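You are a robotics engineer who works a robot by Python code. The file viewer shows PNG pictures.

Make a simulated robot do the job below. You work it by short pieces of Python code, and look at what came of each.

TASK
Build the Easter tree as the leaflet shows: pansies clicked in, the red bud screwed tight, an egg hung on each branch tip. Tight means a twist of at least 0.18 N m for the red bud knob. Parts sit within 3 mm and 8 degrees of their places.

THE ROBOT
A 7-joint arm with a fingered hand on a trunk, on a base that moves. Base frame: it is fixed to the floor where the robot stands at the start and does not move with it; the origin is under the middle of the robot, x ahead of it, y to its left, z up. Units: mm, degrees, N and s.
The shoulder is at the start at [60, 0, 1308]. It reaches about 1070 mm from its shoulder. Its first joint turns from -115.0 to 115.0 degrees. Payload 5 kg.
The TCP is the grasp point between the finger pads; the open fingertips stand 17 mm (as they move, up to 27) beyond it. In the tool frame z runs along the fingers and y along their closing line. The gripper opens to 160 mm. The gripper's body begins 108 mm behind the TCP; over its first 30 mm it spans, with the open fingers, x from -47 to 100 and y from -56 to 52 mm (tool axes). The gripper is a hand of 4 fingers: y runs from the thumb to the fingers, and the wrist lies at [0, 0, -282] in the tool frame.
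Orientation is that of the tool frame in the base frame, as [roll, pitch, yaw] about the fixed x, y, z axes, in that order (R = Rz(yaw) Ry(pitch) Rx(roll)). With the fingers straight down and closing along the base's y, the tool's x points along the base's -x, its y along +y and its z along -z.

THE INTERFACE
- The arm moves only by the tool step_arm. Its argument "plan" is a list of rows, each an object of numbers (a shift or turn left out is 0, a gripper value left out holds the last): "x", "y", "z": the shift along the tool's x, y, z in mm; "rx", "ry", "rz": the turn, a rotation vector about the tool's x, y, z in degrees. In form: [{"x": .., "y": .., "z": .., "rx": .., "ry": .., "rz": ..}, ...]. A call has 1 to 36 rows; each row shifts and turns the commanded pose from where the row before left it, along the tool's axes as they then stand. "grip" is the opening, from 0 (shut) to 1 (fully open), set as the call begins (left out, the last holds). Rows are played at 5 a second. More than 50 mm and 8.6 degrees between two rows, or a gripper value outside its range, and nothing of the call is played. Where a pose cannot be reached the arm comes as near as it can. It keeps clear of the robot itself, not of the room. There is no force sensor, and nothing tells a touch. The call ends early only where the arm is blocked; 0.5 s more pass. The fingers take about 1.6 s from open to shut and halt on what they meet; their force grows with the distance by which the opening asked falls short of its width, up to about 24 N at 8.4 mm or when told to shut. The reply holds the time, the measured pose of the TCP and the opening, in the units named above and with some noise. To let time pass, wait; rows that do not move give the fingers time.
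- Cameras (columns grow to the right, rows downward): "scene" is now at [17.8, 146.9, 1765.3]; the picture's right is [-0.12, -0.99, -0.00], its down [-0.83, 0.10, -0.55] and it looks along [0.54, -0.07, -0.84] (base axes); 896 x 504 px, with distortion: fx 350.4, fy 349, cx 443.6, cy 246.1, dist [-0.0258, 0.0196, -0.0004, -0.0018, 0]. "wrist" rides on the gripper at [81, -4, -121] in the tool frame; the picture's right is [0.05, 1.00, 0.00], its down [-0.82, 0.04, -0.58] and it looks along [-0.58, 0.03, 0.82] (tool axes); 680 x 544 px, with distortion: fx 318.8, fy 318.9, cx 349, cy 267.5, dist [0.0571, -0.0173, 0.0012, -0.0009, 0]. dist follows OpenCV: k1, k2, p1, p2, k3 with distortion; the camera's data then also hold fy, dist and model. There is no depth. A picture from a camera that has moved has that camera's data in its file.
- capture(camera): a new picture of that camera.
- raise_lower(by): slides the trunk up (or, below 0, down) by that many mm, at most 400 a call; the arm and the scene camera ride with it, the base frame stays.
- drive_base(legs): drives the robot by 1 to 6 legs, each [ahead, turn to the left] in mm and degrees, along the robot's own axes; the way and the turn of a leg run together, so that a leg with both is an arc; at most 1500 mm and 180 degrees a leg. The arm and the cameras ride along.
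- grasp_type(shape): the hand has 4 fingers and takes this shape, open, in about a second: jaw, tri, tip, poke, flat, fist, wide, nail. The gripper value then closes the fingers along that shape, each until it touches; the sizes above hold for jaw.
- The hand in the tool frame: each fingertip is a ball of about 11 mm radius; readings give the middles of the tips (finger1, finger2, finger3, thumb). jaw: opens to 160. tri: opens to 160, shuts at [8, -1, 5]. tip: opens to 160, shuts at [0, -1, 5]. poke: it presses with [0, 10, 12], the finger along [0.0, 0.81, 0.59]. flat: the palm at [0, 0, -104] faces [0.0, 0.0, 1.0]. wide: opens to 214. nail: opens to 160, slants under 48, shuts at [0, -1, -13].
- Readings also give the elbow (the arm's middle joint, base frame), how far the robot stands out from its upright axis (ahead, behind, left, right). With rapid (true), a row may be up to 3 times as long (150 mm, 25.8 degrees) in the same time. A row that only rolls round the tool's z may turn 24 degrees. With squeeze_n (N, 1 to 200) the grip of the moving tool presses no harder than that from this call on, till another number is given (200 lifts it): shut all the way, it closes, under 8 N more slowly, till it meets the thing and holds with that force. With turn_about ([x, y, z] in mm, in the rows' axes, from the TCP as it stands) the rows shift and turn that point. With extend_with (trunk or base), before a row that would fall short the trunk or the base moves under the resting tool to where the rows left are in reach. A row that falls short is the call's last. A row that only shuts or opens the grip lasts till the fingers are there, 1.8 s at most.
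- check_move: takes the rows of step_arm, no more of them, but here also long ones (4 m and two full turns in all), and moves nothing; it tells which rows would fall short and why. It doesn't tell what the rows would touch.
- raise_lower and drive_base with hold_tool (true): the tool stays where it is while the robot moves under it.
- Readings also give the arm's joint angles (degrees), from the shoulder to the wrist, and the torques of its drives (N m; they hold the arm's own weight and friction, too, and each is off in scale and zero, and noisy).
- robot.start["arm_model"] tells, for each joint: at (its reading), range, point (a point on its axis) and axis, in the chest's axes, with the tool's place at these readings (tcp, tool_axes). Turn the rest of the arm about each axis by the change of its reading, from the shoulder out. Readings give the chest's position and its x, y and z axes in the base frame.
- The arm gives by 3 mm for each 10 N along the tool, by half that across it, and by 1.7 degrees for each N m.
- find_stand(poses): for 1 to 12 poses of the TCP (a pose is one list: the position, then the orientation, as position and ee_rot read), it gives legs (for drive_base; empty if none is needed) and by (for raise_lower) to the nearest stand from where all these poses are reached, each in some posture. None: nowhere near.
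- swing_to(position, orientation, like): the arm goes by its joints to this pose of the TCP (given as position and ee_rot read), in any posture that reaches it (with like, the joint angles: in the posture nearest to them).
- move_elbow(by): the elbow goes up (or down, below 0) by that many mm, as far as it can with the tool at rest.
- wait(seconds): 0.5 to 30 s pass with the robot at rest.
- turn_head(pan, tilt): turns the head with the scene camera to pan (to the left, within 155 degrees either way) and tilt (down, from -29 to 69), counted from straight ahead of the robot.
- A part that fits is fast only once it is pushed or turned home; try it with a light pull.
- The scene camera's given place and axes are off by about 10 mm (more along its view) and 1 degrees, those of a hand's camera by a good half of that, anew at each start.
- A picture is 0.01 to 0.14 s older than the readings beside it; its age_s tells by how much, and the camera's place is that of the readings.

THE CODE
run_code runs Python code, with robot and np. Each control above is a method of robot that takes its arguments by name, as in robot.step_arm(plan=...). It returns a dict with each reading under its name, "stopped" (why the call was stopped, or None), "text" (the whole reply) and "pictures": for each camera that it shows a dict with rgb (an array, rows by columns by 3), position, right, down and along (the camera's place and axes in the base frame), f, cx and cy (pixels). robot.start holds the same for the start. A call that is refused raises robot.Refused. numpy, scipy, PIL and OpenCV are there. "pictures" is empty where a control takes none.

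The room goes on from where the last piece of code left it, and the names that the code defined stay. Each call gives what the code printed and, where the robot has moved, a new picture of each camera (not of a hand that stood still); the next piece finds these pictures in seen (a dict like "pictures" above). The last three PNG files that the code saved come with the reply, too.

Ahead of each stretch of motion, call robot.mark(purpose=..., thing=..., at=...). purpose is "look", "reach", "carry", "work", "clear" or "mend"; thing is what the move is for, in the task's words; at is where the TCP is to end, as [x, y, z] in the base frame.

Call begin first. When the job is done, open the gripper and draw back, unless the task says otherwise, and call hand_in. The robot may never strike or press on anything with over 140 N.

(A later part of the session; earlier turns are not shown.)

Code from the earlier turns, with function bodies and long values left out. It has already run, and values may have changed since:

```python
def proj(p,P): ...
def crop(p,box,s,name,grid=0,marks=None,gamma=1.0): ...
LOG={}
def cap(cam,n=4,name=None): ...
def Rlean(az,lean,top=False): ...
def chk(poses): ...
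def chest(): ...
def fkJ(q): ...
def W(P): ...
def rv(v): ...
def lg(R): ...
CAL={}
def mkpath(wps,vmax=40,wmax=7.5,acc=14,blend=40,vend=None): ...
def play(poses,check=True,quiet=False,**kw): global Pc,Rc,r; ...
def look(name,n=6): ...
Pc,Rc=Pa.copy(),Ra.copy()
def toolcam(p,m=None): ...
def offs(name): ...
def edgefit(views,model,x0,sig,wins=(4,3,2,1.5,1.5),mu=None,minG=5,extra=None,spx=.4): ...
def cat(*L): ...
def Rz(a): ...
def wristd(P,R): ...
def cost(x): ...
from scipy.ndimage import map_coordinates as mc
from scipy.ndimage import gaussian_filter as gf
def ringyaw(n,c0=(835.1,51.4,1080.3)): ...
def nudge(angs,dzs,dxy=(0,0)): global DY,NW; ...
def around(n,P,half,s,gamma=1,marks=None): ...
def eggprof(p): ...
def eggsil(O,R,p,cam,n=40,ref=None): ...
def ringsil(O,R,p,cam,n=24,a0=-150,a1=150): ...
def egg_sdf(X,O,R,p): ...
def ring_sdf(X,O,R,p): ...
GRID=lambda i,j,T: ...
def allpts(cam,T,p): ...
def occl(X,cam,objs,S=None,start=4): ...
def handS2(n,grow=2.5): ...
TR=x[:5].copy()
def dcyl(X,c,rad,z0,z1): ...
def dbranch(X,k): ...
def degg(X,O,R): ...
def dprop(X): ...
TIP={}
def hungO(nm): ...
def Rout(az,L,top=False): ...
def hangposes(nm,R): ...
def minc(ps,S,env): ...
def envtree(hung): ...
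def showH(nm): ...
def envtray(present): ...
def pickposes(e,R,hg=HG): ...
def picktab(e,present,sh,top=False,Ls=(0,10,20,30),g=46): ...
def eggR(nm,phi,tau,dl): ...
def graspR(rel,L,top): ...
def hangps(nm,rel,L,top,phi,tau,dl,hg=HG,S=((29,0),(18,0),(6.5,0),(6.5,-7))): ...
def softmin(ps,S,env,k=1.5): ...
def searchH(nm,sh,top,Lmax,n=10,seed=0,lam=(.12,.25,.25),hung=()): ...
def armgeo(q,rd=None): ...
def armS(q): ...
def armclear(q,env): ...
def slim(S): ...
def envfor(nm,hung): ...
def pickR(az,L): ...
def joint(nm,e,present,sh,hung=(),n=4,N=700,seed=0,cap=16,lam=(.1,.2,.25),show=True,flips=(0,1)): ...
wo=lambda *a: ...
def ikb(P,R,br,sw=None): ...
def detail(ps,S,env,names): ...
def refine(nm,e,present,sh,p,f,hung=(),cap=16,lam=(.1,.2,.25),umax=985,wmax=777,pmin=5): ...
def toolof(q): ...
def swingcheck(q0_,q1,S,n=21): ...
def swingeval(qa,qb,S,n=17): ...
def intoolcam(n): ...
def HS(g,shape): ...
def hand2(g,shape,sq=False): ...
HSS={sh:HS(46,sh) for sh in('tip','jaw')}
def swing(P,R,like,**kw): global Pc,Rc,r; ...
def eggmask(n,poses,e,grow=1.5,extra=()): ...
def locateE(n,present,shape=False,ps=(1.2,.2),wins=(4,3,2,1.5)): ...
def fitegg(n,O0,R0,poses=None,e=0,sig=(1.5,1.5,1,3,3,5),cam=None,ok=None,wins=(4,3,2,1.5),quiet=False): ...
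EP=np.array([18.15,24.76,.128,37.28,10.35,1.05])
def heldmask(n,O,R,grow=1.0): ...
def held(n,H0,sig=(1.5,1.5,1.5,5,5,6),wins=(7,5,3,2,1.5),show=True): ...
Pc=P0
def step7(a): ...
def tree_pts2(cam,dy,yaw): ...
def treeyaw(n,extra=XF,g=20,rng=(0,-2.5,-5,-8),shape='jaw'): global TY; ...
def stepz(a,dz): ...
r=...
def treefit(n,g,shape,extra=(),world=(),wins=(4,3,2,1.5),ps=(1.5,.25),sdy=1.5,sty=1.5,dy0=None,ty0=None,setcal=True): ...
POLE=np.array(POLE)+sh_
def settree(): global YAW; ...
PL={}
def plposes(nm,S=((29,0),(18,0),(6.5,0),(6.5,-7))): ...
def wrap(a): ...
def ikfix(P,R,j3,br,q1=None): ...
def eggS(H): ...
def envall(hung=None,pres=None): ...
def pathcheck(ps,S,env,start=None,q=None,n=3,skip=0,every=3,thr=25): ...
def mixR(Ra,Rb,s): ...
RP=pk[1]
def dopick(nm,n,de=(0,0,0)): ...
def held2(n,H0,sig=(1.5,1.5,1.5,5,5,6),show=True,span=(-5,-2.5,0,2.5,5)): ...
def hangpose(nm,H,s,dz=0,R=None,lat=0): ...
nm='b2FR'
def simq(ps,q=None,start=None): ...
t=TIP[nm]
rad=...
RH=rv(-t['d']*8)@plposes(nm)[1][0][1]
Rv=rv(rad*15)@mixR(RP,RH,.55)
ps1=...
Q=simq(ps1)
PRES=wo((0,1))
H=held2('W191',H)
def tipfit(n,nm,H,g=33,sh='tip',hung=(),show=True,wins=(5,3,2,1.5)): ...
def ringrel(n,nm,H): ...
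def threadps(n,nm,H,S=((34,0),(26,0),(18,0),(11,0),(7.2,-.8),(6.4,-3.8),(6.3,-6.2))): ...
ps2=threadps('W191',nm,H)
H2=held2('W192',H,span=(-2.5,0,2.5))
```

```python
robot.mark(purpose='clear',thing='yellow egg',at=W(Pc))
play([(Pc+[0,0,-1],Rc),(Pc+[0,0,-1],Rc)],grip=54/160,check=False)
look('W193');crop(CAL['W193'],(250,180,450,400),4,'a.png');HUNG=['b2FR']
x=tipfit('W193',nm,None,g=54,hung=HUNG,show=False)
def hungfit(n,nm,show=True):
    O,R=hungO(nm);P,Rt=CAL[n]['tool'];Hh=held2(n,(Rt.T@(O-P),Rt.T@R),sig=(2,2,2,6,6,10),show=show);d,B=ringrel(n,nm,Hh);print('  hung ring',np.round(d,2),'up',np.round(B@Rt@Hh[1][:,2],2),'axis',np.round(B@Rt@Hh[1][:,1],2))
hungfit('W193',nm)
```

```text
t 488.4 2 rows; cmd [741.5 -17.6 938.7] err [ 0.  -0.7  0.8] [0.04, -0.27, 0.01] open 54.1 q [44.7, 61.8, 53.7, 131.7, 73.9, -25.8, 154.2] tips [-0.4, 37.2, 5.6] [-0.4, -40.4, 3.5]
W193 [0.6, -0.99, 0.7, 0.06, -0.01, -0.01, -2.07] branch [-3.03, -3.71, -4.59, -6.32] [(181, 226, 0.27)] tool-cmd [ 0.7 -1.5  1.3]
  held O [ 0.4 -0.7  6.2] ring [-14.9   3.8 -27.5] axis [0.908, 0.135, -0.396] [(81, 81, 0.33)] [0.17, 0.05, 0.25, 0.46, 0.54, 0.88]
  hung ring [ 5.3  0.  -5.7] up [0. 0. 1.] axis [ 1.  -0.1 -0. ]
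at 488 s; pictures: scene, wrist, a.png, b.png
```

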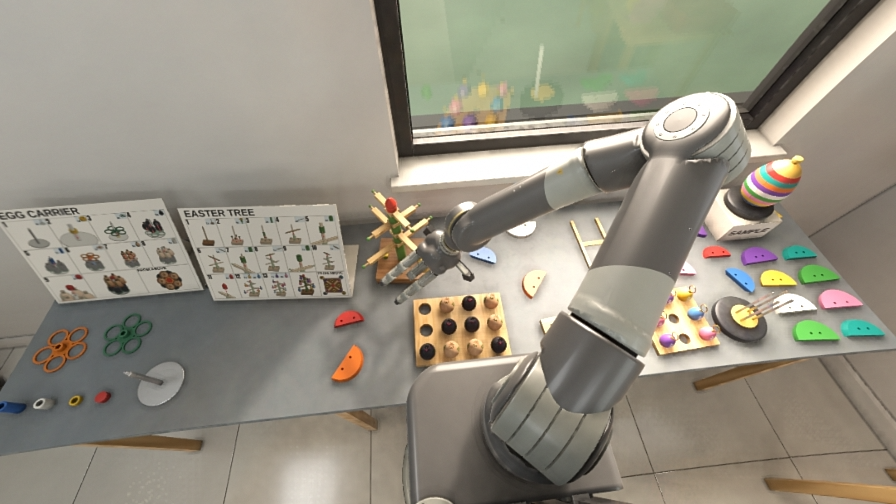

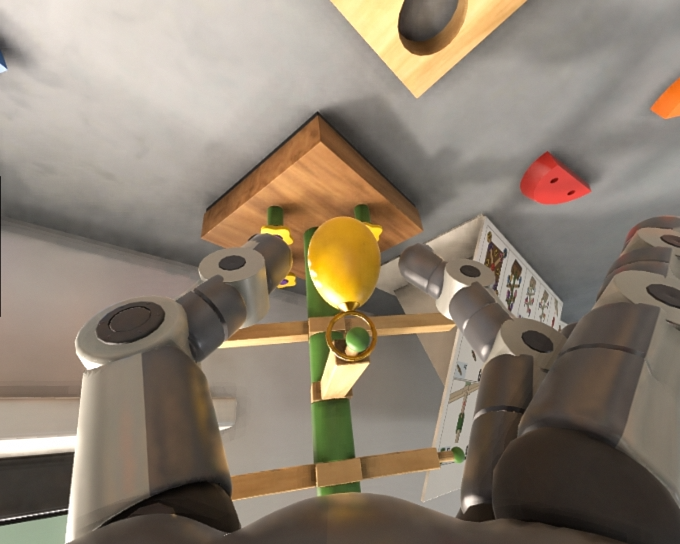

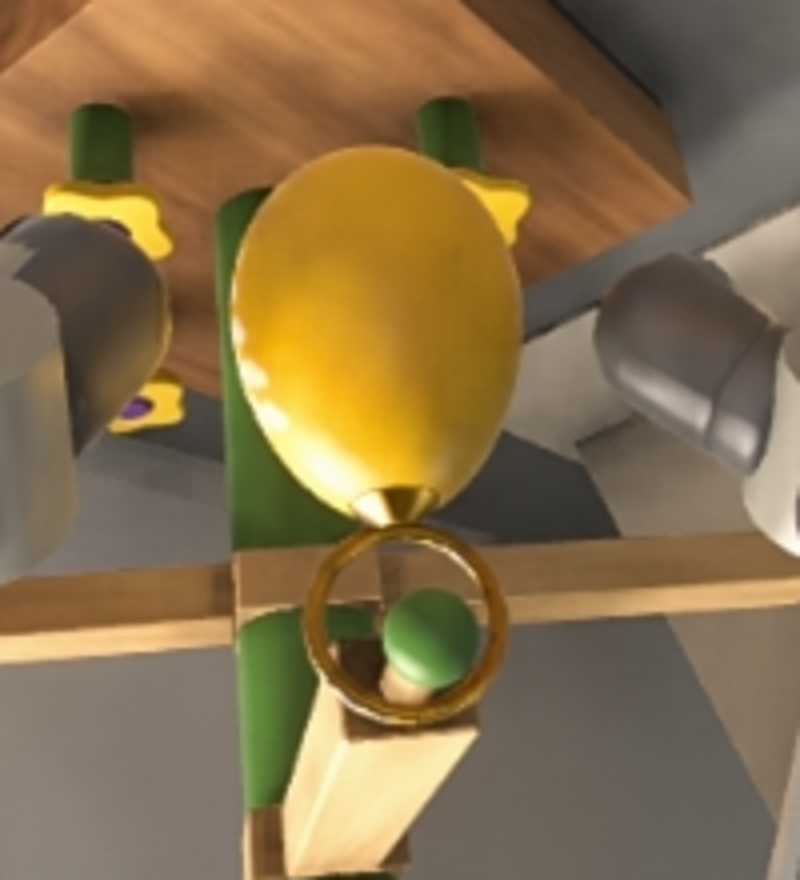

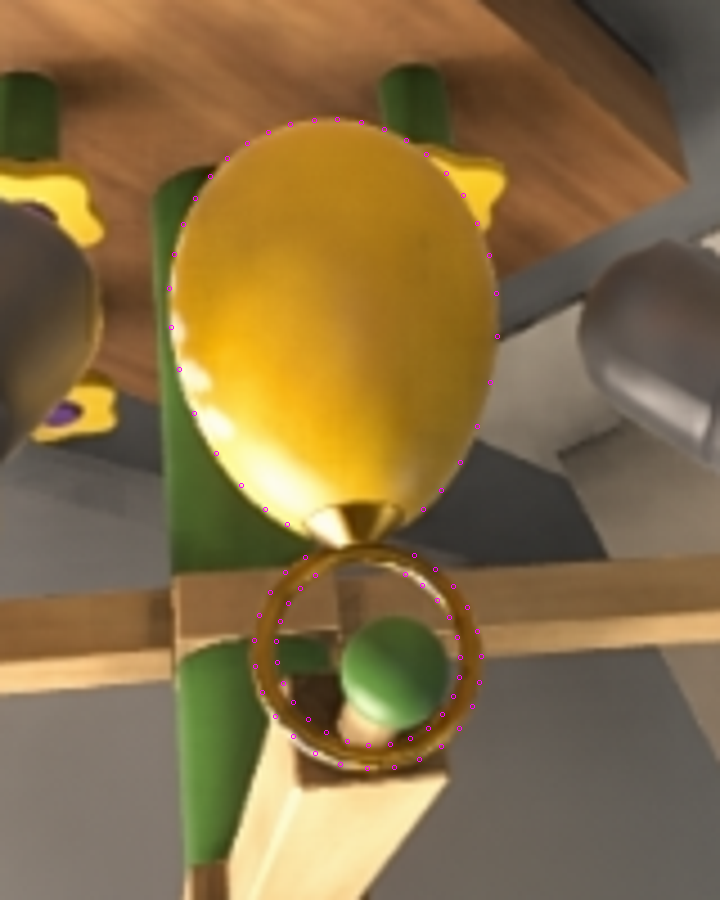

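```python
def yawR(Ra,Rb,s,sign=0):
    "blend tilt and yaw apart; sign picks the way round"
    def dec(R):
        z=-R[:,2];ax=np.cross([0,0,1],z);v=ax/max(np.linalg.norm(ax),1e-9)*np.degrees(np.arccos(np.clip(z[2],-1,1)));R0=rv(-v)@R;return v,np.degrees(np.arctan2(-R0[1,0],-R0[0,0]))
    va,ya=dec(Ra);vb,yb=dec(Rb);d=(yb-ya+180)%360-180
    if sign and d*sign<0:d+=360*sign
    return rv(va+(vb-va)*s)@Rlean(ya+d*s,0)
nx='b1BR';pk,hs=plposes(nx);RP=pk[1];HOV=pk[0]+[0,0,58];d=TIP[nm]['d']
for via1,via2 in(((700,-250,1010),(640,-520,1000)),((680,-230,1000),(620,-520,1000))):
  for s1,s2 in((.15,.6),(.25,.65)):
    ps0=mkpath([(Pc+d*42+[0,0,22],Rc,22),(via1,yawR(Rc,RP,s1,1),100),(via2,yawR(Rc,RP,s2,1),100),(HOV+[5,30,45],RP,40),(HOV,RP)],vmax=45,wmax=8.3)
    Q=simq(ps0);print(len(ps0),Q[:,5].round().tolist(),Q[:,6].max().round(),np.round(Q[-1]))
q=pathcheck(ps0,HS(54,'tip'),envall(),skip=0,every=3);print(chk(ps0))
```

```text
29 [-26.0, -25.0, -18.0, -12.0, -24.0, -34.0, -43.0, -52.0, -59.0, -65.0, -70.0, -75.0, -80.0, -84.0, -87.0, -90.0, -94.0, -97.0, -101.0, -104.0, -107.0, -110.0, -112.0, -113.0, -114.0, -113.0, -111.0, -110.0, -109.0] 154.0 [  91.   94.   70.   75.  100. -109. -105.]
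29 [-26.0, -25.0, -19.0, -13.0, -25.0, -34.0, -42.0, -49.0, -55.0, -61.0, -67.0, -72.0, -77.0, -82.0, -85.0, -89.0, -92.0, -96.0, -99.0, -102.0, -105.0, -108.0, -110.0, -111.0, -112.0, -111.0, -109.0, -108.0, -107.0] 154.0 [  90.   92.   68.   75.  101. -107. -105.]
29 [-26.0, -25.0, -19.0, -9.0, -22.0, -32.0, -41.0, -49.0, -56.0, -62.0, -68.0, -73.0, -77.0, -81.0, -85.0, -88.0, -92.0, -95.0, -99.0, -102.0, -105.0, -108.0, -110.0, -111.0, -112.0, -111.0, -109.0, -108.0, -107.0] 154.0 [  91.   93.   68.   75.  101. -107. -105.]
28 [-26.0, -25.0, -18.0, -13.0, -24.0, -32.0, -40.0, -46.0, -53.0, -59.0, -65.0, -71.0, -76.0, -80.0, -84.0, -88.0, -91.0, -95.0, -98.0, -102.0, -105.0, -107.0, -109.0, -109.0, -109.0, -107.0, -106.0, -105.0] 154.0 [  90.   91.   66.   75.  102. -105. -106.]
28 rows; near: {'b4': (23.4, 0), 'eb2FR': (5.7, 0)}
    (0, [46, 61, 54, 133, 74, -26, 154], 385)
    (3, [50, 46, 48, 138, 104, -13, 106], 356)
    (6, [72, 54, 63, 135, 123, -40, 65], 373)
    (9, [83, 58, 68, 129, 131, -59, 33], 409)
    (12, [88, 63, 68, 121, 134, -76, 6], 454)
    (15, [92, 66, 68, 114, 131, -88, -19], 490)
    (18, [92, 72, 67, 104, 127, -98, -45], 541)
    (21, [91, 79, 66, 93, 120, -107, -72], 595)
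    (24, [91, 86, 66, 82, 108, -109, -100], 639)
    (27, [90, 91, 66, 75, 102, -105, -106], 667)
every row is in reach
at 488 s; pictures: scene, wrist
```

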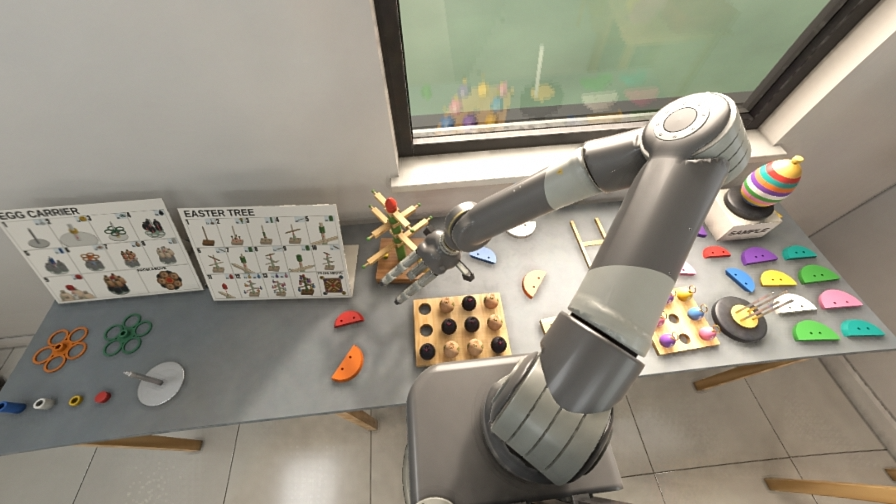

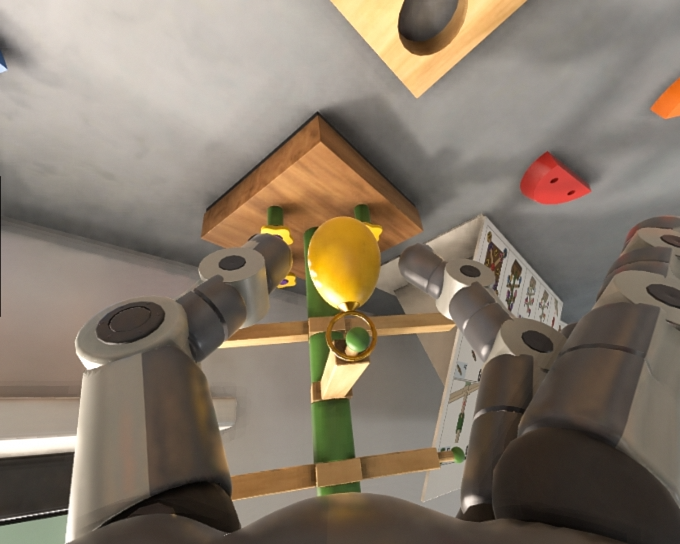

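```python
lat=np.cross([0,0,1],d)
for b1,b2,s1,s2 in((8,20,.1,.5),(10,25,.15,.5),(10,30,.2,.55),(14,25,.2,.55)):
    Ra=rv(np.array([.95,-.1,0])*b2)@yawR(Rc,RP,s1,1);Rb=rv(np.array([.75,-.65,0])*b2*.5)@yawR(Rc,RP,s2,1)
    ps0=mkpath([(Pc+d*42+[0,0,22],Rc,20),(Pc+d*42+lat*50+[0,0,45],rv(-d*b1)@yawR(Rc,RP,s1*.2,1),30),((700,-230,1010),Ra,100),((650,-480,1010),Rb,100),(HOV+[5,30,45],RP,40),(HOV,RP)],vmax=45,wmax=8.3)
    Q=simq(ps0);print(len(ps0),Q[:,5].round().astype(int).tolist(),Q[:,6].max().round(),np.round(Q[-1]))
```

```text
31 [-26, -25, -11, -28, -35, -43, -52, -61, -67, -72, -77, -81, -85, -88, -91, -94, -98, -103, -107, -112, -116, -119, -122, -125, -127, -128, -128, -127, -124, -122, -121] 154.0 [  93.  103.   82.   75.   94. -121. -104.]
30 [-26, -25, -12, -32, -39, -47, -57, -65, -71, -76, -81, -84, -88, -91, -94, -98, -103, -108, -112, -116, -120, -123, -126, -128, -129, -129, -128, -125, -123, -122] 154.0 [  94.  104.   83.   75.   93. -122. -103.]
30 [-26, -25, -11, -33, -39, -47, -56, -65, -72, -77, -82, -86, -89, -92, -95, -98, -103, -107, -112, -116, -120, -123, -126, -128, -130, -130, -128, -125, -123, -122] 154.0 [  94.  105.   83.   75.   93. -122. -103.]
30 [-26, -25, -11, -35, -42, -48, -55, -63, -69, -75, -80, -84, -88, -91, -94, -98, -102, -106, -111, -115, -119, -122, -125, -127, -129, -129, -127, -124, -122, -122] 154.0 [  94.  104.   83.   75.   93. -122. -104.]
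at 488 s; pictures: none, as the robot has not moved
```

```python
def fkT(q):
    c,C=chest();p,R,J,pts=fkJ(np.array(q,float));return C@p+c,C@R
def swingcheck(qa,qb,S,env,n=30):
    worst={};pts=[]
    for i,s in enumerate(np.linspace(0,1,n+1)):
        q=qa+(qb-qa)*s;P,R=fkT(q);X=P+S[:,:3]@R.T
        for k,f in env.items():
            dd=(f(X)-S[:,3]).min()
            if dd<worst.get(k,(50,))[0]: worst[k]=(round(float(dd),1),i)
        a=armclear(q,{k:env[k] for k in('wall','sill','leaf','trunk','sample','rods')})
        if a[0]<worst.get('arm',(90,))[0]: worst['arm']=(a[0],a[1],i)
        if i%3==0: pts.append(np.round(P).astype(int).tolist()+[round(float(np.degrees(np.arccos(-R[2,2]))))])
    print(worst,pts)
psr=mkpath([(Pc+d*30+[0,0,16],Rc,15),(Pc+d*52+lat*10+[0,0,60],Rc)],vmax=35)
qa=simq(psr)[-1];HOV=pk[0]+[0,0,70]
for j3 in(-15,0,10):
    qb=ikfix(HOV,RP,j3,1);print(np.round(qa),np.round(qb));swingcheck(qa,qb,HS(54,'tip'),envall())
q=pathcheck(psr,HS(54,'tip'),envall())
```

```text
[ 52.  47.  56. 140.  87. -15. 140.] [ 45.  67. -15.  76. -42.  48.  10.]
{'b2': (11.6, 4), 'eb2FR': (24.8, 4), 'figs': (-8.3, 11), 'table': (10.1, 20), 'rack': (3.4, 20), 'tray': (17.0, 24), 'g20': (-6.5, 27), 'g21': (-3.1, 27), 'flat': (20.4, 26), 'g22': (-7.1, 27), 'g10': (8.5, 28), 'g12': (21.3, 29), 'rods': (39.0, 30), 'g02': (39.9, 30)} [[706, -56, 999, 26], [761, -95, 983, 29], [800, -145, 963, 31], [822, -203, 938, 31], [826, -268, 910, 28], [812, -340, 881, 24], [781, -418, 856, 16], [736, -504, 840, 7], [681, -595, 839, 5], [621, -689, 860, 18], [564, -782, 906, 33]]
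[ 52.  47.  56. 140.  87. -15. 140.] [ 54.  66.   0.  76. -62.  55.  18.]
{'b2': (7.2, 4), 'eb2FR': (18.4, 4), 'figs': (11.2, 12), 'table': (30.1, 21), 'rack': (22.7, 22), 'tray': (34.2, 26), 'g20': (1.7, 27), 'g21': (4.1, 27), 'flat': (33.1, 26), 'g22': (0.3, 27), 'g10': (13.0, 28), 'g12': (25.6, 29), 'rods': (39.1, 30), 'g02': (39.9, 30)} [[706, -56, 999, 26], [767, -89, 993, 31], [811, -132, 983, 34], [836, -184, 966, 35], [842, -245, 942, 33], [830, -314, 914, 28], [800, -393, 886, 20], [754, -482, 864, 10], [696, -579, 855, 4], [630, -681, 868, 17], [564, -782, 906, 33]]
[ 52.  47.  56. 140.  87. -15. 140.] [ 61.  67.  10.  76. -75.  60.  21.]
{'b2': (8.0, 5), 'eb2FR': (17.4, 5), 'figs': (27.8, 12), 'table': (41.3, 21), 'rack': (32.2, 23), 'tray': (42.3, 27), 'g21': (10.6, 27), 'flat': (37.3, 27), 'g20': (6.9, 27), 'g22': (5.0, 29), 'g10': (15.3, 28), 'g12': (28.1, 29), 'rods': (39.1, 30), 'g02': (39.9, 30)} [[706, -56, 999, 26], [771, -84, 999, 32], [817, -122, 995, 36], [843, -170, 983, 37], [850, -228, 962, 36], [837, -296, 934, 31], [808, -376, 904, 23], [762, -468, 878, 13], [703, -570, 865, 5], [635, -676, 873, 17], [564, -782, 906, 33]]
6 rows; near: {'b4': (22.8, 0), 'eb2FR': (5.7, 0)}
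    (0, [45, 61, 54, 132, 74, -26, 154], 387)
    (3, [51, 51, 56, 139, 81, -19, 147], 347)
    (5, [52, 47, 56, 140, 87, -15, 140], 341)
at 488 s; pictures: none, as the robot has not moved
```

```python
HOV=pk[0]+[0,0,58]
back=[(Pc+d*12+[0,0,2],Rc)]+ps1[::-1][:10];Q=simq(back)
for p,q in zip(back,Q): print(np.round(p[0]),np.round(q))
res=[]
P1=hangpose(nm,H,54,35,RH,lat=45)[0]
for tx in(-6,-3,0,3,6,9,12,15):
    row=[]
    for ty in(-15,-10,-5,0,5,10,15):
        R1=rv(-d*tx+lat*ty)@RH
        ps0=mkpath([(Pc+d*38+[0,0,14],Rc,20),(P1,R1,40),((700,-230,1015),rv(rad*12)@yawR(RH,RP,.12,1),100),((650,-480,1010),yawR(RH,RP,.55,1),100)],vmax=45,wmax=8.3)
        Q=simq(ps0);row.append(int(Q[-1,5]))
    print(tx,row)
```

```text
[732. -25. 941.] [ 46.  62.  54. 133.  73. -26. 155.]
[715. -39. 946.] [ 50.  60.  54. 137.  71. -26. 155.]
[715. -41. 948.] [ 50.  60.  54. 136.  72. -24. 153.]
[717. -46. 952.] [ 50.  57.  52. 136.  76. -20. 148.]
[719. -55. 959.] [ 47.  52.  48. 134.  89. -10. 133.]
[723. -67. 968.] [ 57.  58.  55. 133. 112. -18. 109.]
[726. -87. 979.] [ 65.  65.  61. 131. 122. -28.  99.]
[ 725. -113.  987.] [ 72.  69.  65. 130. 127. -34.  90.]
[ 720. -145.  992.] [ 79.  72.  67. 129. 129. -39.  81.]
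[ 716. -181.  999.] [ 86.  76.  70. 128. 133. -46.  72.]
[ 710. -222. 1005.] [ 92.  79.  72. 126. 137. -53.  61.]
-6 [-94, -93, -93, 43, 43, 44, 44]
-3 [-94, -94, -94, -93, 43, 44, 44]
0 [-94, -94, -94, -93, 43, 44, 44]
3 [-95, -95, -95, -94, 43, 43, 44]
6 [-95, -95, -95, -95, 43, 43, 44]
9 [-96, -96, -96, -96, 43, 43, 44]
12 [-96, -96, -96, -96, -97, 43, 44]
15 [-97, -97, -97, -97, -98, 43, 44]
at 488 s; pictures: none, as the robot has not moved
```

```python
for tx,ty,lt in((0,10,45),(3,12,60),(-3,9,60)):
    R1=rv(-d*tx+lat*ty)@RH;P1=hangpose(nm,H,50,35,RH,lat=lt)[0]
    ps0=mkpath([(Pc+d*36+[0,0,12],Rc,18),(P1,R1,40),((715,-230,1010),rv(rad*12)@yawR(RH,RP,.15,1),100),((650,-480,1010),yawR(RH,RP,.58,1),100),(HOV+[5,30,45],RP,40),(HOV,RP)],vmax=45,wmax=8.3)
    Q=simq(ps0);print(tx,ty,len(ps0))
    for i in range(12): print('   ',np.round(Q[i]),round(wristd(*ps0[i])))
    print(np.round(Q[-1]),chk(ps0))
```

```text
0 10 30
    [ 46.  61.  54. 133.  74. -26. 154.] 385
    [ 49.  60.  55. 136.  72. -26. 155.] 367
    [ 58.  60.  57. 139.  65. -22. 153.] 350
    [ 64.  55.  54. 138.  63. -11. 141.] 351
    [ 55.  42.  39. 136.  58.  10. 131.] 364
    [ 50.  36.  28. 133.  44.  23. 131.] 382
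    [ 48.  34.  22. 130.  32.  30. 129.] 403
    [ 47.  34.  19. 126.  22.  36. 127.] 423
    [ 46.  34.  16. 123.  14.  40. 124.] 440
    [ 45.  34.  14. 121.   7.  43. 120.] 454
    [ 45.  35.  13. 118.   0.  46. 117.] 467
    [ 44.  35.  11. 117.  -6.  48. 112.] 477
[ 54.  68.  -0.  75. -63.  54.  19.] every row is in reach
3 12 30
    [ 46.  61.  54. 133.  74. -26. 154.] 385
    [ 49.  60.  55. 136.  72. -25. 155.] 367
    [ 58.  60.  55. 137.  67. -19. 150.] 357
    [ 63.  55.  51. 136.  64.  -5. 138.] 364
    [ 55.  43.  37. 134.  56.  14. 132.] 375
    [ 51.  38.  29. 132.  43.  24. 132.] 388
    [ 49.  35.  23. 130.  32.  30. 130.] 404
    [ 48.  34.  20. 127.  23.  35. 128.] 421
    [ 47.  34.  17. 124.  15.  39. 125.] 437
    [ 46.  34.  15. 121.   7.  43. 121.] 452
    [ 45.  35.  13. 119.   1.  45. 118.] 465
    [ 45.  35.  12. 117.  -5.  47. 114.] 476
[ 55.  68.   0.  75. -63.  54.  19.] every row is in reach
-3 9 30
    [ 46.  61.  54. 133.  74. -26. 154.] 385
    [ 49.  60.  55. 136.  72. -26. 155.] 367
    [ 56.  60.  56. 138.  66. -24. 153.] 352
    [ 63.  56.  56. 138.  63. -16. 145.] 351
    [ 57.  43.  42. 136.  62.   6. 131.] 363
    [ 50.  36.  28. 133.  47.  21. 129.] 381
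    [ 47.  34.  22. 130.  34.  30. 128.] 402
    [ 46.  34.  18. 126.  24.  36. 126.] 422
    [ 45.  34.  15. 123.  15.  40. 123.] 439
    [ 44.  34.  13. 121.   8.  43. 120.] 453
    [ 44.  35.  12. 119.   2.  46. 116.] 466
    [ 43.  35.  10. 117.  -4.  48. 112.] 476
[ 54.  68.  -1.  75. -62.  54.  19.] every row is in reach
at 488 s; pictures: scene, wrist
```

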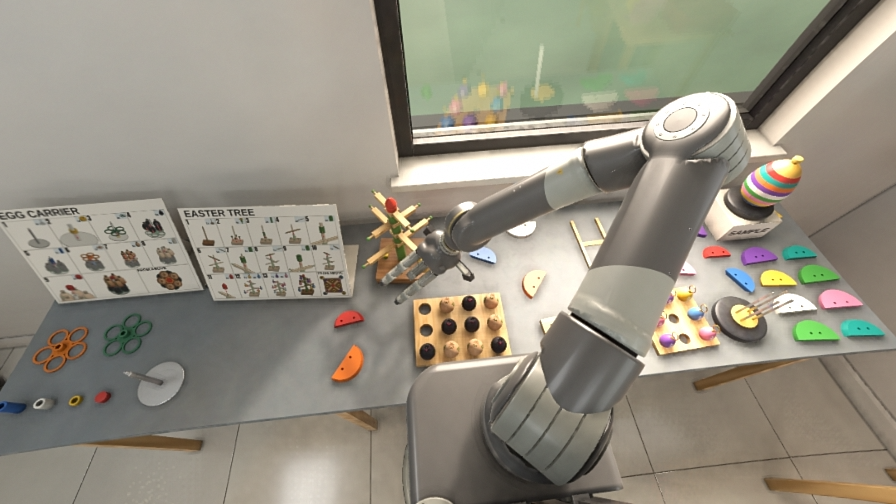

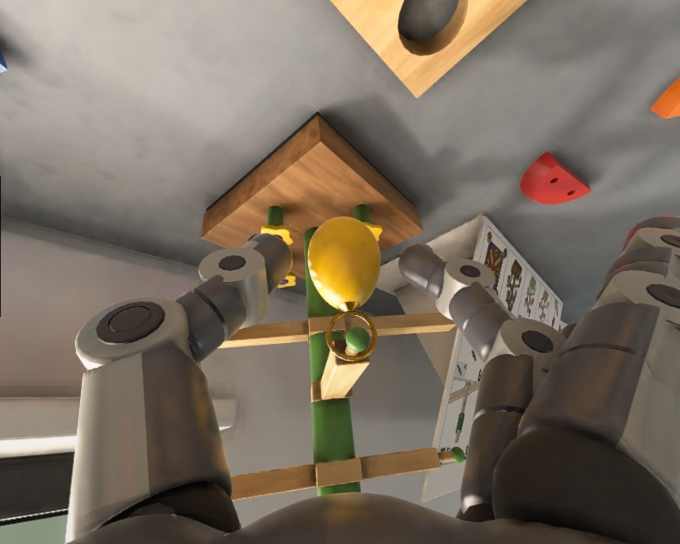

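```python
R1=rv(lat*11)@RH;P1=hangpose(nm,H,56,38,RH,lat=45)[0]
ps0=mkpath([(Pc+d*42+[0,0,14],Rc,16),(P1,R1,40),((715,-230,1015),rv(rad*12)@yawR(RH,RP,.15,1),100),((650,-480,1010),yawR(RH,RP,.58,1),100),(HOV+[5,30,45],RP,40),(HOV,RP)],vmax=45,wmax=8.3)
q=pathcheck(ps0,HS(54,'tip'),envall(),every=3);q=pathcheck(ps0[:9],HS(54,'tip'),envall(),skip=3,every=30)
```

```text
30 rows; near: {'b4': (23.4, 0), 'eb2FR': (5.7, 0)}
    (0, [46, 61, 54, 133, 74, -26, 154], 385)
    (3, [66, 58, 56, 140, 61, -13, 144], 343)
    (6, [50, 34, 24, 130, 32, 30, 130], 400)
    (9, [46, 34, 15, 121, 6, 43, 122], 453)
    (12, [45, 35, 12, 115, -12, 49, 110], 484)
    (15, [44, 36, 9, 113, -26, 48, 96], 497)
    (18, [47, 41, 7, 106, -38, 51, 77], 529)
    (21, [50, 49, 5, 96, -49, 57, 53], 579)
    (24, [52, 56, 3, 87, -59, 57, 32], 618)
    (27, [54, 65, 1, 78, -64, 55, 20], 654)
    (29, [55, 68, 1, 75, -64, 55, 19], 667)
9 rows; near: {}
    (0, [46, 61, 54, 133, 74, -26, 154], 385)
    (8, [47, 34, 17, 124, 14, 40, 125], 438)
at 488 s; pictures: none, as the robot has not moved
```

```python
robot.mark(purpose='reach',thing='blue egg',at=W(pk[0]))
play(ps0);nm=nx
look('W194');x,uv=locateE('W194',PRES);crop(CAL['W194'],(150,0,560,400),2.4,'a.png',marks=uv)
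poses={e:(GRID(*e,TR),Rz(TR[3])) for e in PRES};He,uv=fitegg('W194',*poses[PL[nm][0]],poses=poses,e=PL[nm][0])
cap('scene',4,'S194');crop(LOG['S194'],(340,170,460,310),6,'b.png')
```

```text
t 495.0 30 rows; cmd [ 563.7 -781.8  894.1] err [ 1.7 -1.4  0.2] [0.17, -0.07, 0.07] open 54.5 q [55.3, 67.7, 1.2, 74.8, -64.0, 54.8, 19.1] tips [-0.4, 37.2, 5.6] [-0.4, -40.4, 3.5]
W194 cam [2.17, 0.69, 0.36, -0.04, -0.16, -0.03] [0.03, 0.02, 0.04] [(361, 457, 0.37)] tool-cmd [ 2.9 -0.3  0.8] [0.03, -0.21, -0.06]
  egg [-0.04, -0.21, -0.02, -0.51, 0.18, 0.45] [0.38, 0.32, 0.32, 0.27, 0.35, 0.4] [(67, 68, 0.33)]
at 495 s; pictures: scene, wrist, a.png, b.png
```

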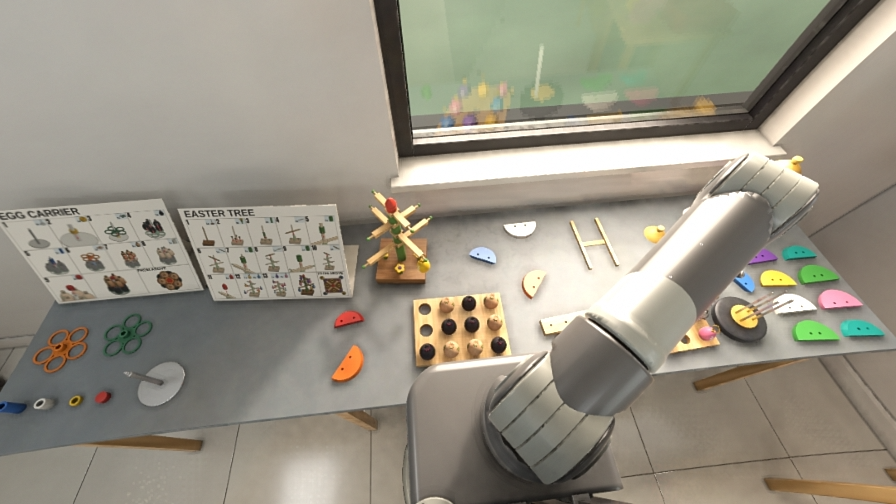

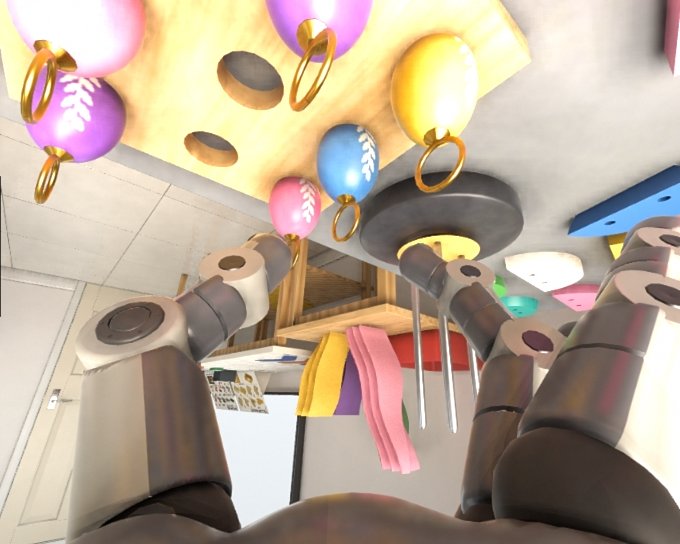

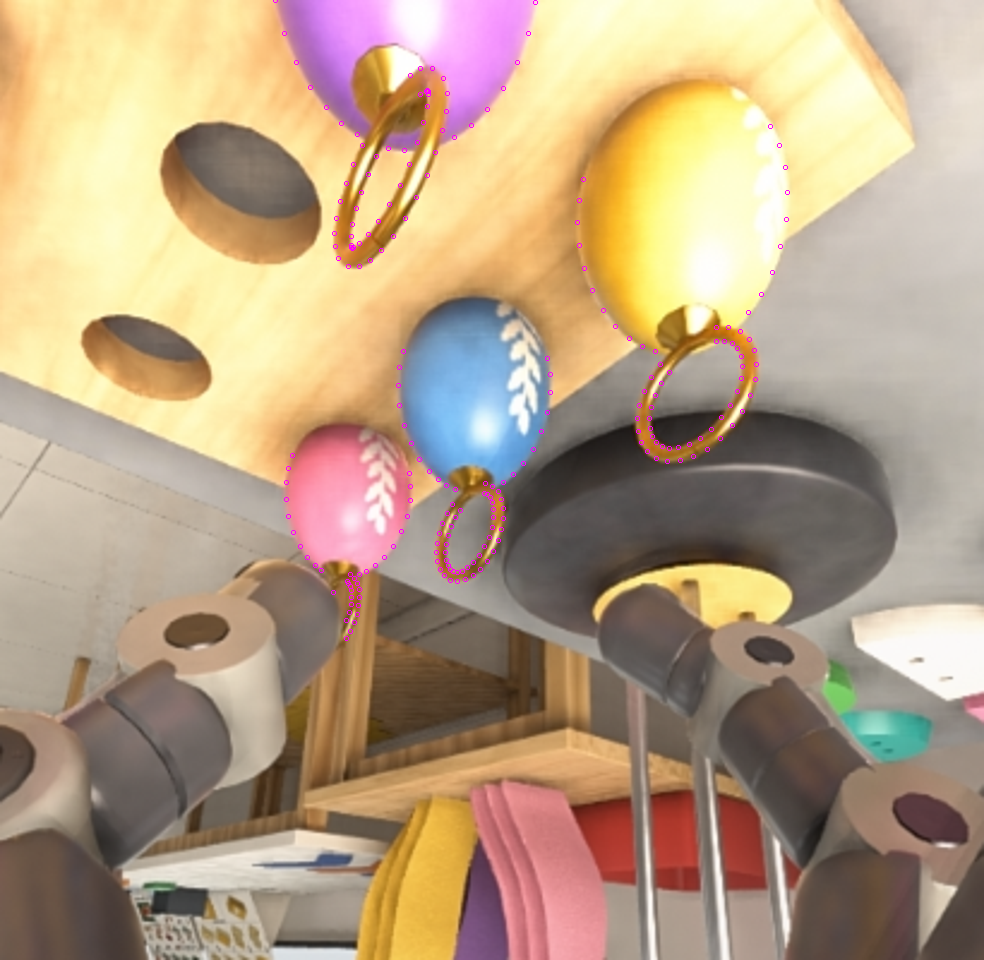

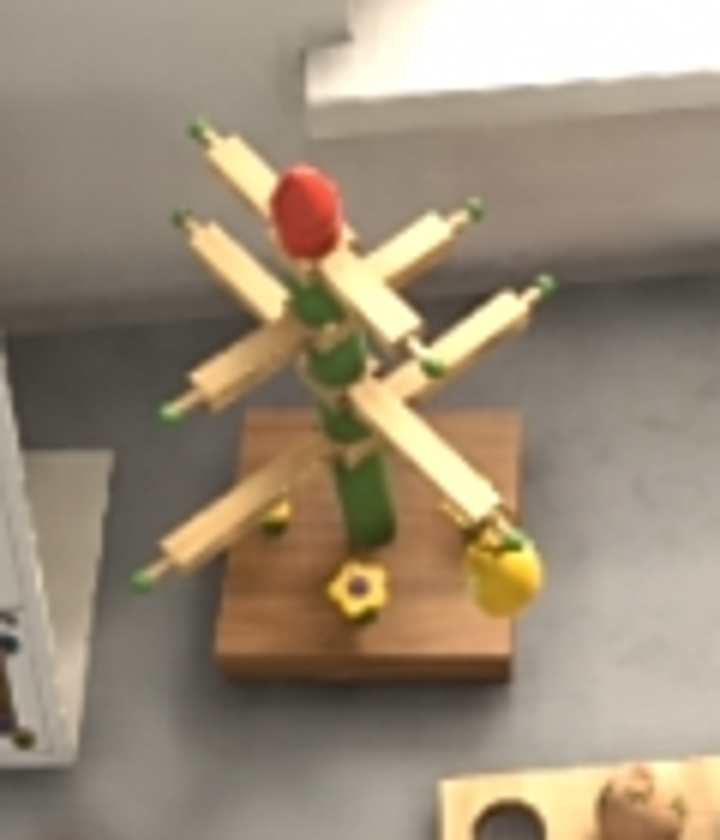

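```python
def dopick(nm,n,de=(0,0,0),g=46):
    pk,hs=plposes(nm);o,a=offs(n);P=pk[0]+np.array(de)-o
    play(mkpath([(P+[0,0,30],pk[1],10),(P,pk[1])],vmax=25,acc=10),check=False,grip=g/160)
    play([(Pc,Rc)],grip=28/160,squeeze_n=4,check=False);print(r['fingertips'])
    return pk,(pk[1].T@(GRID(*PL[nm][0],TR)-pk[0]),pk[1].T@Rz(TR[3]))
pk,H0=dopick(nm,'W194')
look('W195');print(H0[0],H0[0]+H0[1][:,2]*EP[3]);H=held2('W195',H0)
```

```text
t 496.7 6 rows; cmd [ 560.7 -781.5  835.3] err [1.4 0.3 2.1] [0.1, -0.12, 0.03] open 45.0 q [54.6, 74.7, 0.0, 70.6, -63.9, 51.8, 22.3] tips [0.4, 33.6, 7.8] [0.4, -35.9, 3.4]
t 498.2 1 rows; cmd [ 560.7 -781.5  835.3] err [ 1.6 -0.1  2.2] [0.04, -0.18, -0.02] open 33.3 q [54.6, 74.6, -0.1, 70.6, -63.9, 51.7, 22.3] tips [0.1, 25.9, 5.0] [-0.1, -28.5, 3.8]
[[30.2, 108.3, -2.7], [0.1, 25.9, 5.0], [-29.6, 112.6, -4.4], [-0.1, -28.5, 3.8]]
[2.4 1.  8.7] [-17.9   1.  -22.6]
  held O [ 1.   0.8 10.8] ring [-20.    2.3 -19.9] axis [0.439, -0.831, -0.341] [(55, 76, 0.45)] [0.24, 0.07, 0.31, 0.32, 0.91, 0.49]
at 498 s; pictures: scene, wrist, b.png
```

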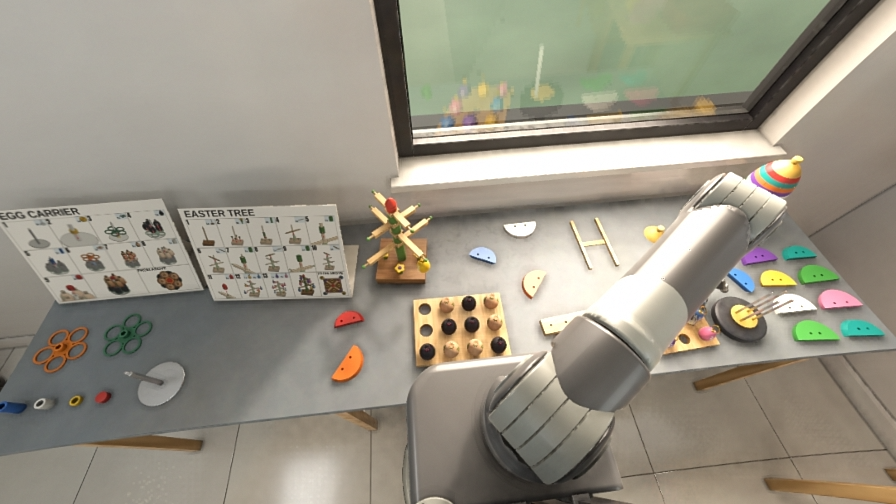

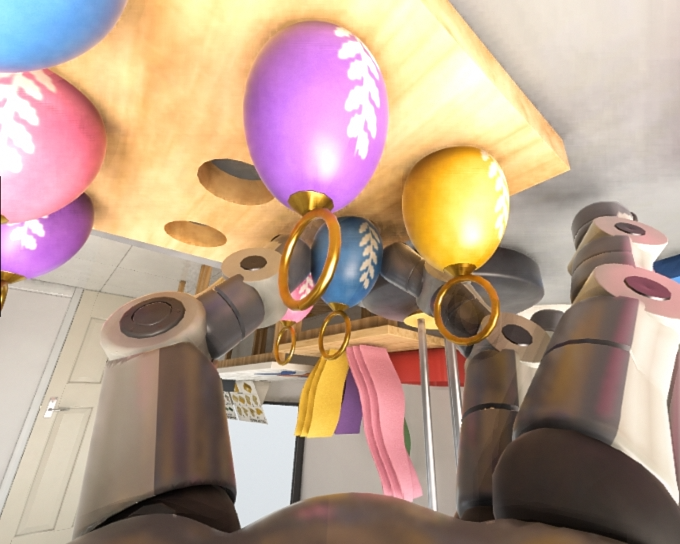

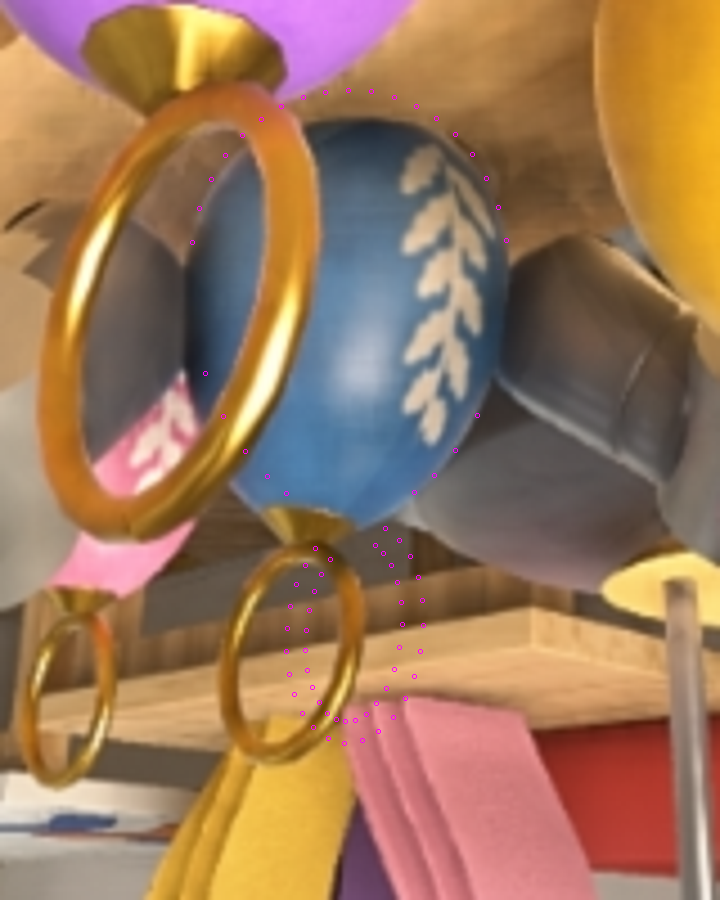

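```python
def ringscore(c,G,O,R):
    a=np.linspace(0,2*np.pi,40,endpoint=False);C=O+R[:,2]*EP[3];U=np.outer(np.cos(a),R[:,0])+np.outer(np.sin(a),R[:,2])
    uv=proj(c,C+U*EP[4]);return mc(G,[uv[:,1],uv[:,0]],order=1).mean()
def held3(n,H0,show=True,rng=14,sig=(1.5,1.5,1.5,5,5,6),k=8):
    c=toolcam(LOG[n]);I=LOG[n]['rgb'];gold=np.clip(I[:,:,0]-I[:,:,2],0,255)/(I[:,:,0]+25);G=gf(gold,1.)-gf(gold,4.);C=[]
    for ax in np.arange(-rng,rng+1,2):
        for ay in np.arange(-rng,rng+1,2):
            for az in(-8,0,8):
                R1=rv([ax,ay,0])@H0[1]@Rz(az);C.append((ringscore(c,G,H0[0],R1),ax,ay,az))
    C.sort(reverse=True);best=[]
    for v,ax,ay,az in C[:k]+[(0,0,0,0)]:
        R1=rv([ax,ay,0])@H0[1]@Rz(az);ok=heldmask(n,H0[0],R1);f=lambda x,R1=R1:(H0[0]+x[:3],rv(x[3:])@R1)
        def m(x,i,cam):
            a,t=cat(eggsil(*f(x),EP,c),ringsil(*f(x),EP,c));return a[ok],t[ok]
        x,sd,UV,st=edgefit([dict(c)],m,np.zeros(6),sig,wins=(4,3,2,1.5),minG=4);best.append((st[0][0]/st[0][1]/(st[0][2]+.25)*max(ringscore(c,G,*f(x)),.01)**.3,f(x),st,UV[0],sd))
    b=max(best,key=lambda a:a[0]);H=b[1]
    print('  held O',np.round(H[0],2),'ring',np.round(H[0]+H[1][:,2]*EP[3],2),'axis',np.round(H[1][:,1],3).tolist(),b[2],np.round(b[4],2).tolist(),'turn',np.round(lg(H[1]@H0[1].T),1))
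    if show: crop(LOG[n],(270,190,430,390),4.5,'b.png',marks=b[3])
    return H
H=held3('W195',H0)
```

```text
  held O [ 1.4 -0.1  7.1] ring [-19.6  -4.2 -23.5] axis [0.545, -0.796, -0.264] [(75, 76, 0.48)] [0.19, 0.07, 0.23, 0.22, 0.66, 0.3] turn [-5.   1.5  4. ]
at 498 s; pictures: b.png
```

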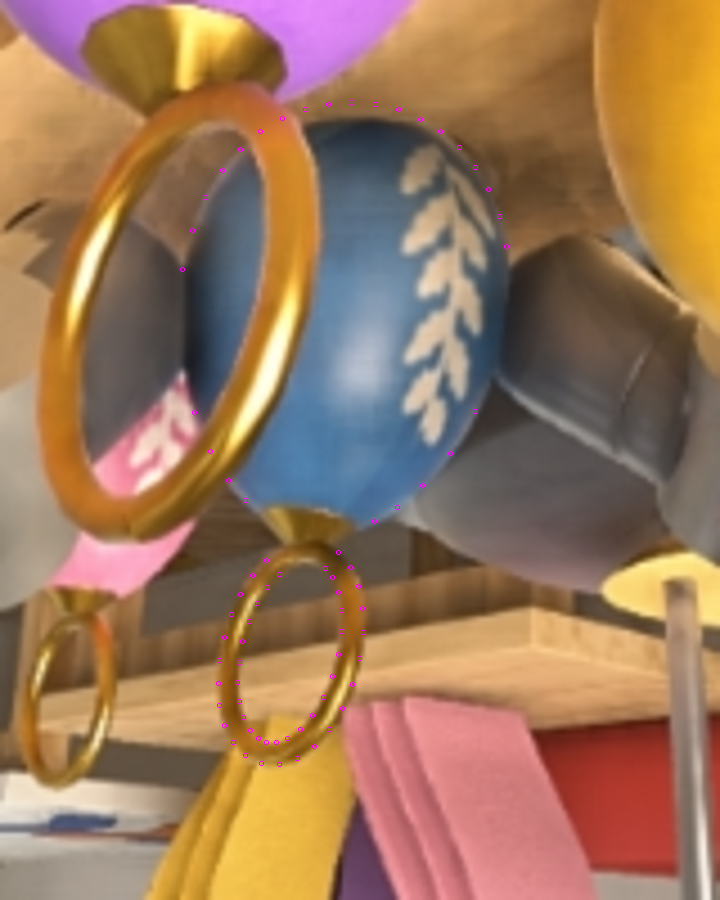

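```python
def hangR(nm,H,H0,k=1.):
    R=plposes(nm)[1][0][1];return R@rv(lg(H0[1]@H[1].T)*k)
t=TIP[nm];d=t['d'];lat=np.cross([0,0,1],d);RP=pk[1];envp=envfor(nm,HUNG);PRES=wo((0,1),(1,2))
for k in(0,.5,1):
    RH=hangR(nm,H,H0,k);hp=[hangpose(nm,H,s,dz,RH) for s,dz in((38,0),(18,0),(6.5,0),(6.5,-6))];B=np.array([d,lat,[0,0,1]])
    print(k,detail(hp,HSS['tip'],envp,0)[:4],'axis',np.round(B@RH@H[1][:,1],2).tolist(),'up',np.round(B@RH@H[1][:,2],2).tolist())
RH=hangR(nm,H,H0,1)
print(np.round(RH[:,2],2),np.round(RP[:,2],2),hangpose(nm,H,38,0,RH)[0])
for sg in(0,):
    ps1=mkpath([(Pc+[0,0,95],RP,40),((740,-480,990),yawR(RP,RH,.45,sg),150),(hangpose(nm,H,90,40,RH,lat=-40)[0],yawR(RP,RH,.93,sg),50),hangpose(nm,H,38,0,RH)],vmax=45,wmax=8,vend=7)
    q=pathcheck(ps1,np.vstack([HS(33,'tip'),eggS(H)]),envall(),skip=1,every=3);print(chk(ps1+[hangpose(nm,H,6.5,0,RH),hangpose(nm,H,6.5,-7,RH)]))
```

```text
0 [(14.4, 'b1', 'pose2', [0, -45, -17, 17]), (14.9, 'sill', 'pose0', [0, -64, -52, 20]), (18.4, 'pansy', 'pose3', [30, 94, 5, 11]), (18.9, 'trunk', 'pose2', [-30, 94, 5, 11])] axis [1.0, -0.01, -0.05] up [0.05, 0.08, 1.0]
0.5 [(14.2, 'b1', 'pose2', [0, -45, -17, 17]), (15.2, 'sill', 'pose0', [0, -64, -52, 20]), (17.8, 'pansy', 'pose3', [30, 94, 5, 11]), (19.1, 'trunk', 'pose2', [-30, 94, 5, 11])] axis [1.0, -0.01, -0.01] up [0.01, 0.04, 1.0]
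1 [(14.1, 'b1', 'pose2', [0, -45, -17, 17]), (15.4, 'pansy', 'pose3', [-30, 94, 5, 11]), (15.9, 'sill', 'pose0', [0, -64, -52, 20]), (19.2, 'trunk', 'pose2', [-30, 94, 5, 11])] axis [1.0, -0.0, 0.02] up [-0.02, -0.0, 1.0]
[ 0.3  0.5 -0.8] [-0.4 -0.3 -0.8] [923.3 -70.3 898.4]
26 rows; near: {'table': (19.2, 1), 'tray': (6.3, 1), 'g02': (20.0, 1), 'g22': (14.0, 1), 'sill': (16.3, 22), 'b1': (15.1, 25), 'pansy': (21.4, 25)}
    (0, [55, 74, 0, 71, -64, 52, 22], 680)
    (3, [54, 62, 2, 79, -61, 57, 20], 652)
    (6, [51, 56, 6, 84, -51, 63, 38], 631)
    (9, [48, 50, 11, 91, -39, 60, 60], 602)
    (12, [43, 48, 14, 95, -26, 57, 83], 585)
    (15, [37, 50, 17, 95, -13, 52, 105], 583)
    (18, [32, 54, 20, 96, 3, 42, 125], 582)
    (21, [27, 59, 24, 96, 19, 27, 140], 578)
    (24, [27, 63, 28, 97, 26, 20, 144], 576)
    (25, [27, 64, 28, 97, 26, 19, 144], 576)
every row is in reach
at 498 s; pictures: scene, wrist
```

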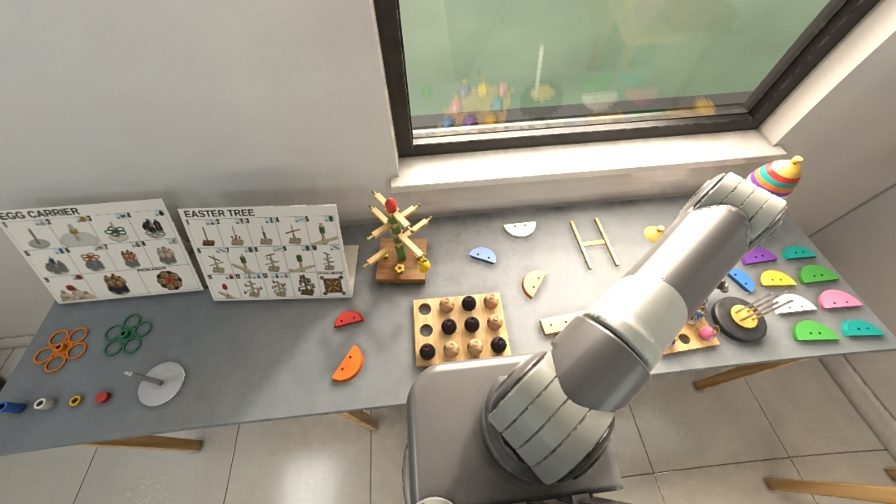

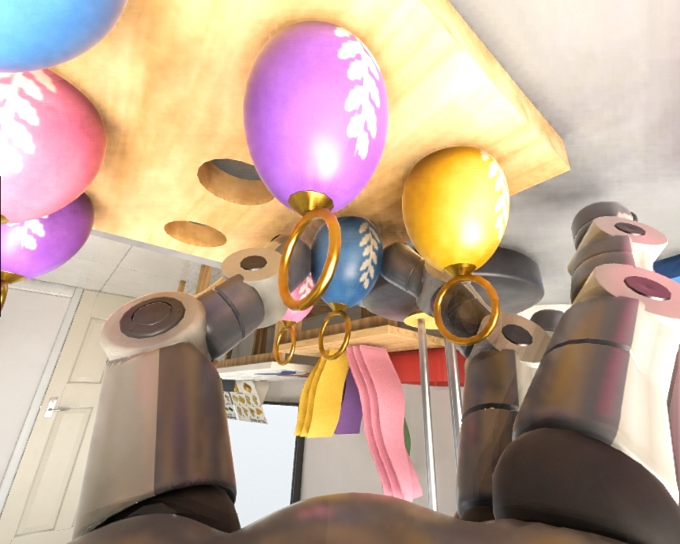

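```python
def seg(a,b,n=40): return np.linspace(np.array(a,float),np.array(b,float),n)
E_=np.vstack([seg((1007,61,977),(1007,-400,977)),seg((1007,61,950),(1007,-400,950)),seg((1007,61,950),(1007,61,977),5),seg((1007,61,977),(1045,61,977),6)])
for n,f in(('W184','a.png'),('W191','b.png')):
    c=CAL[n];k=((E_-c['position'])@c['along'])>60;crop(c,(0,0,680,544),1.6,f,marks=proj(c,E_[k]),gamma=1.0)
```

```text
at 498 s; pictures: a.png, b.png
```

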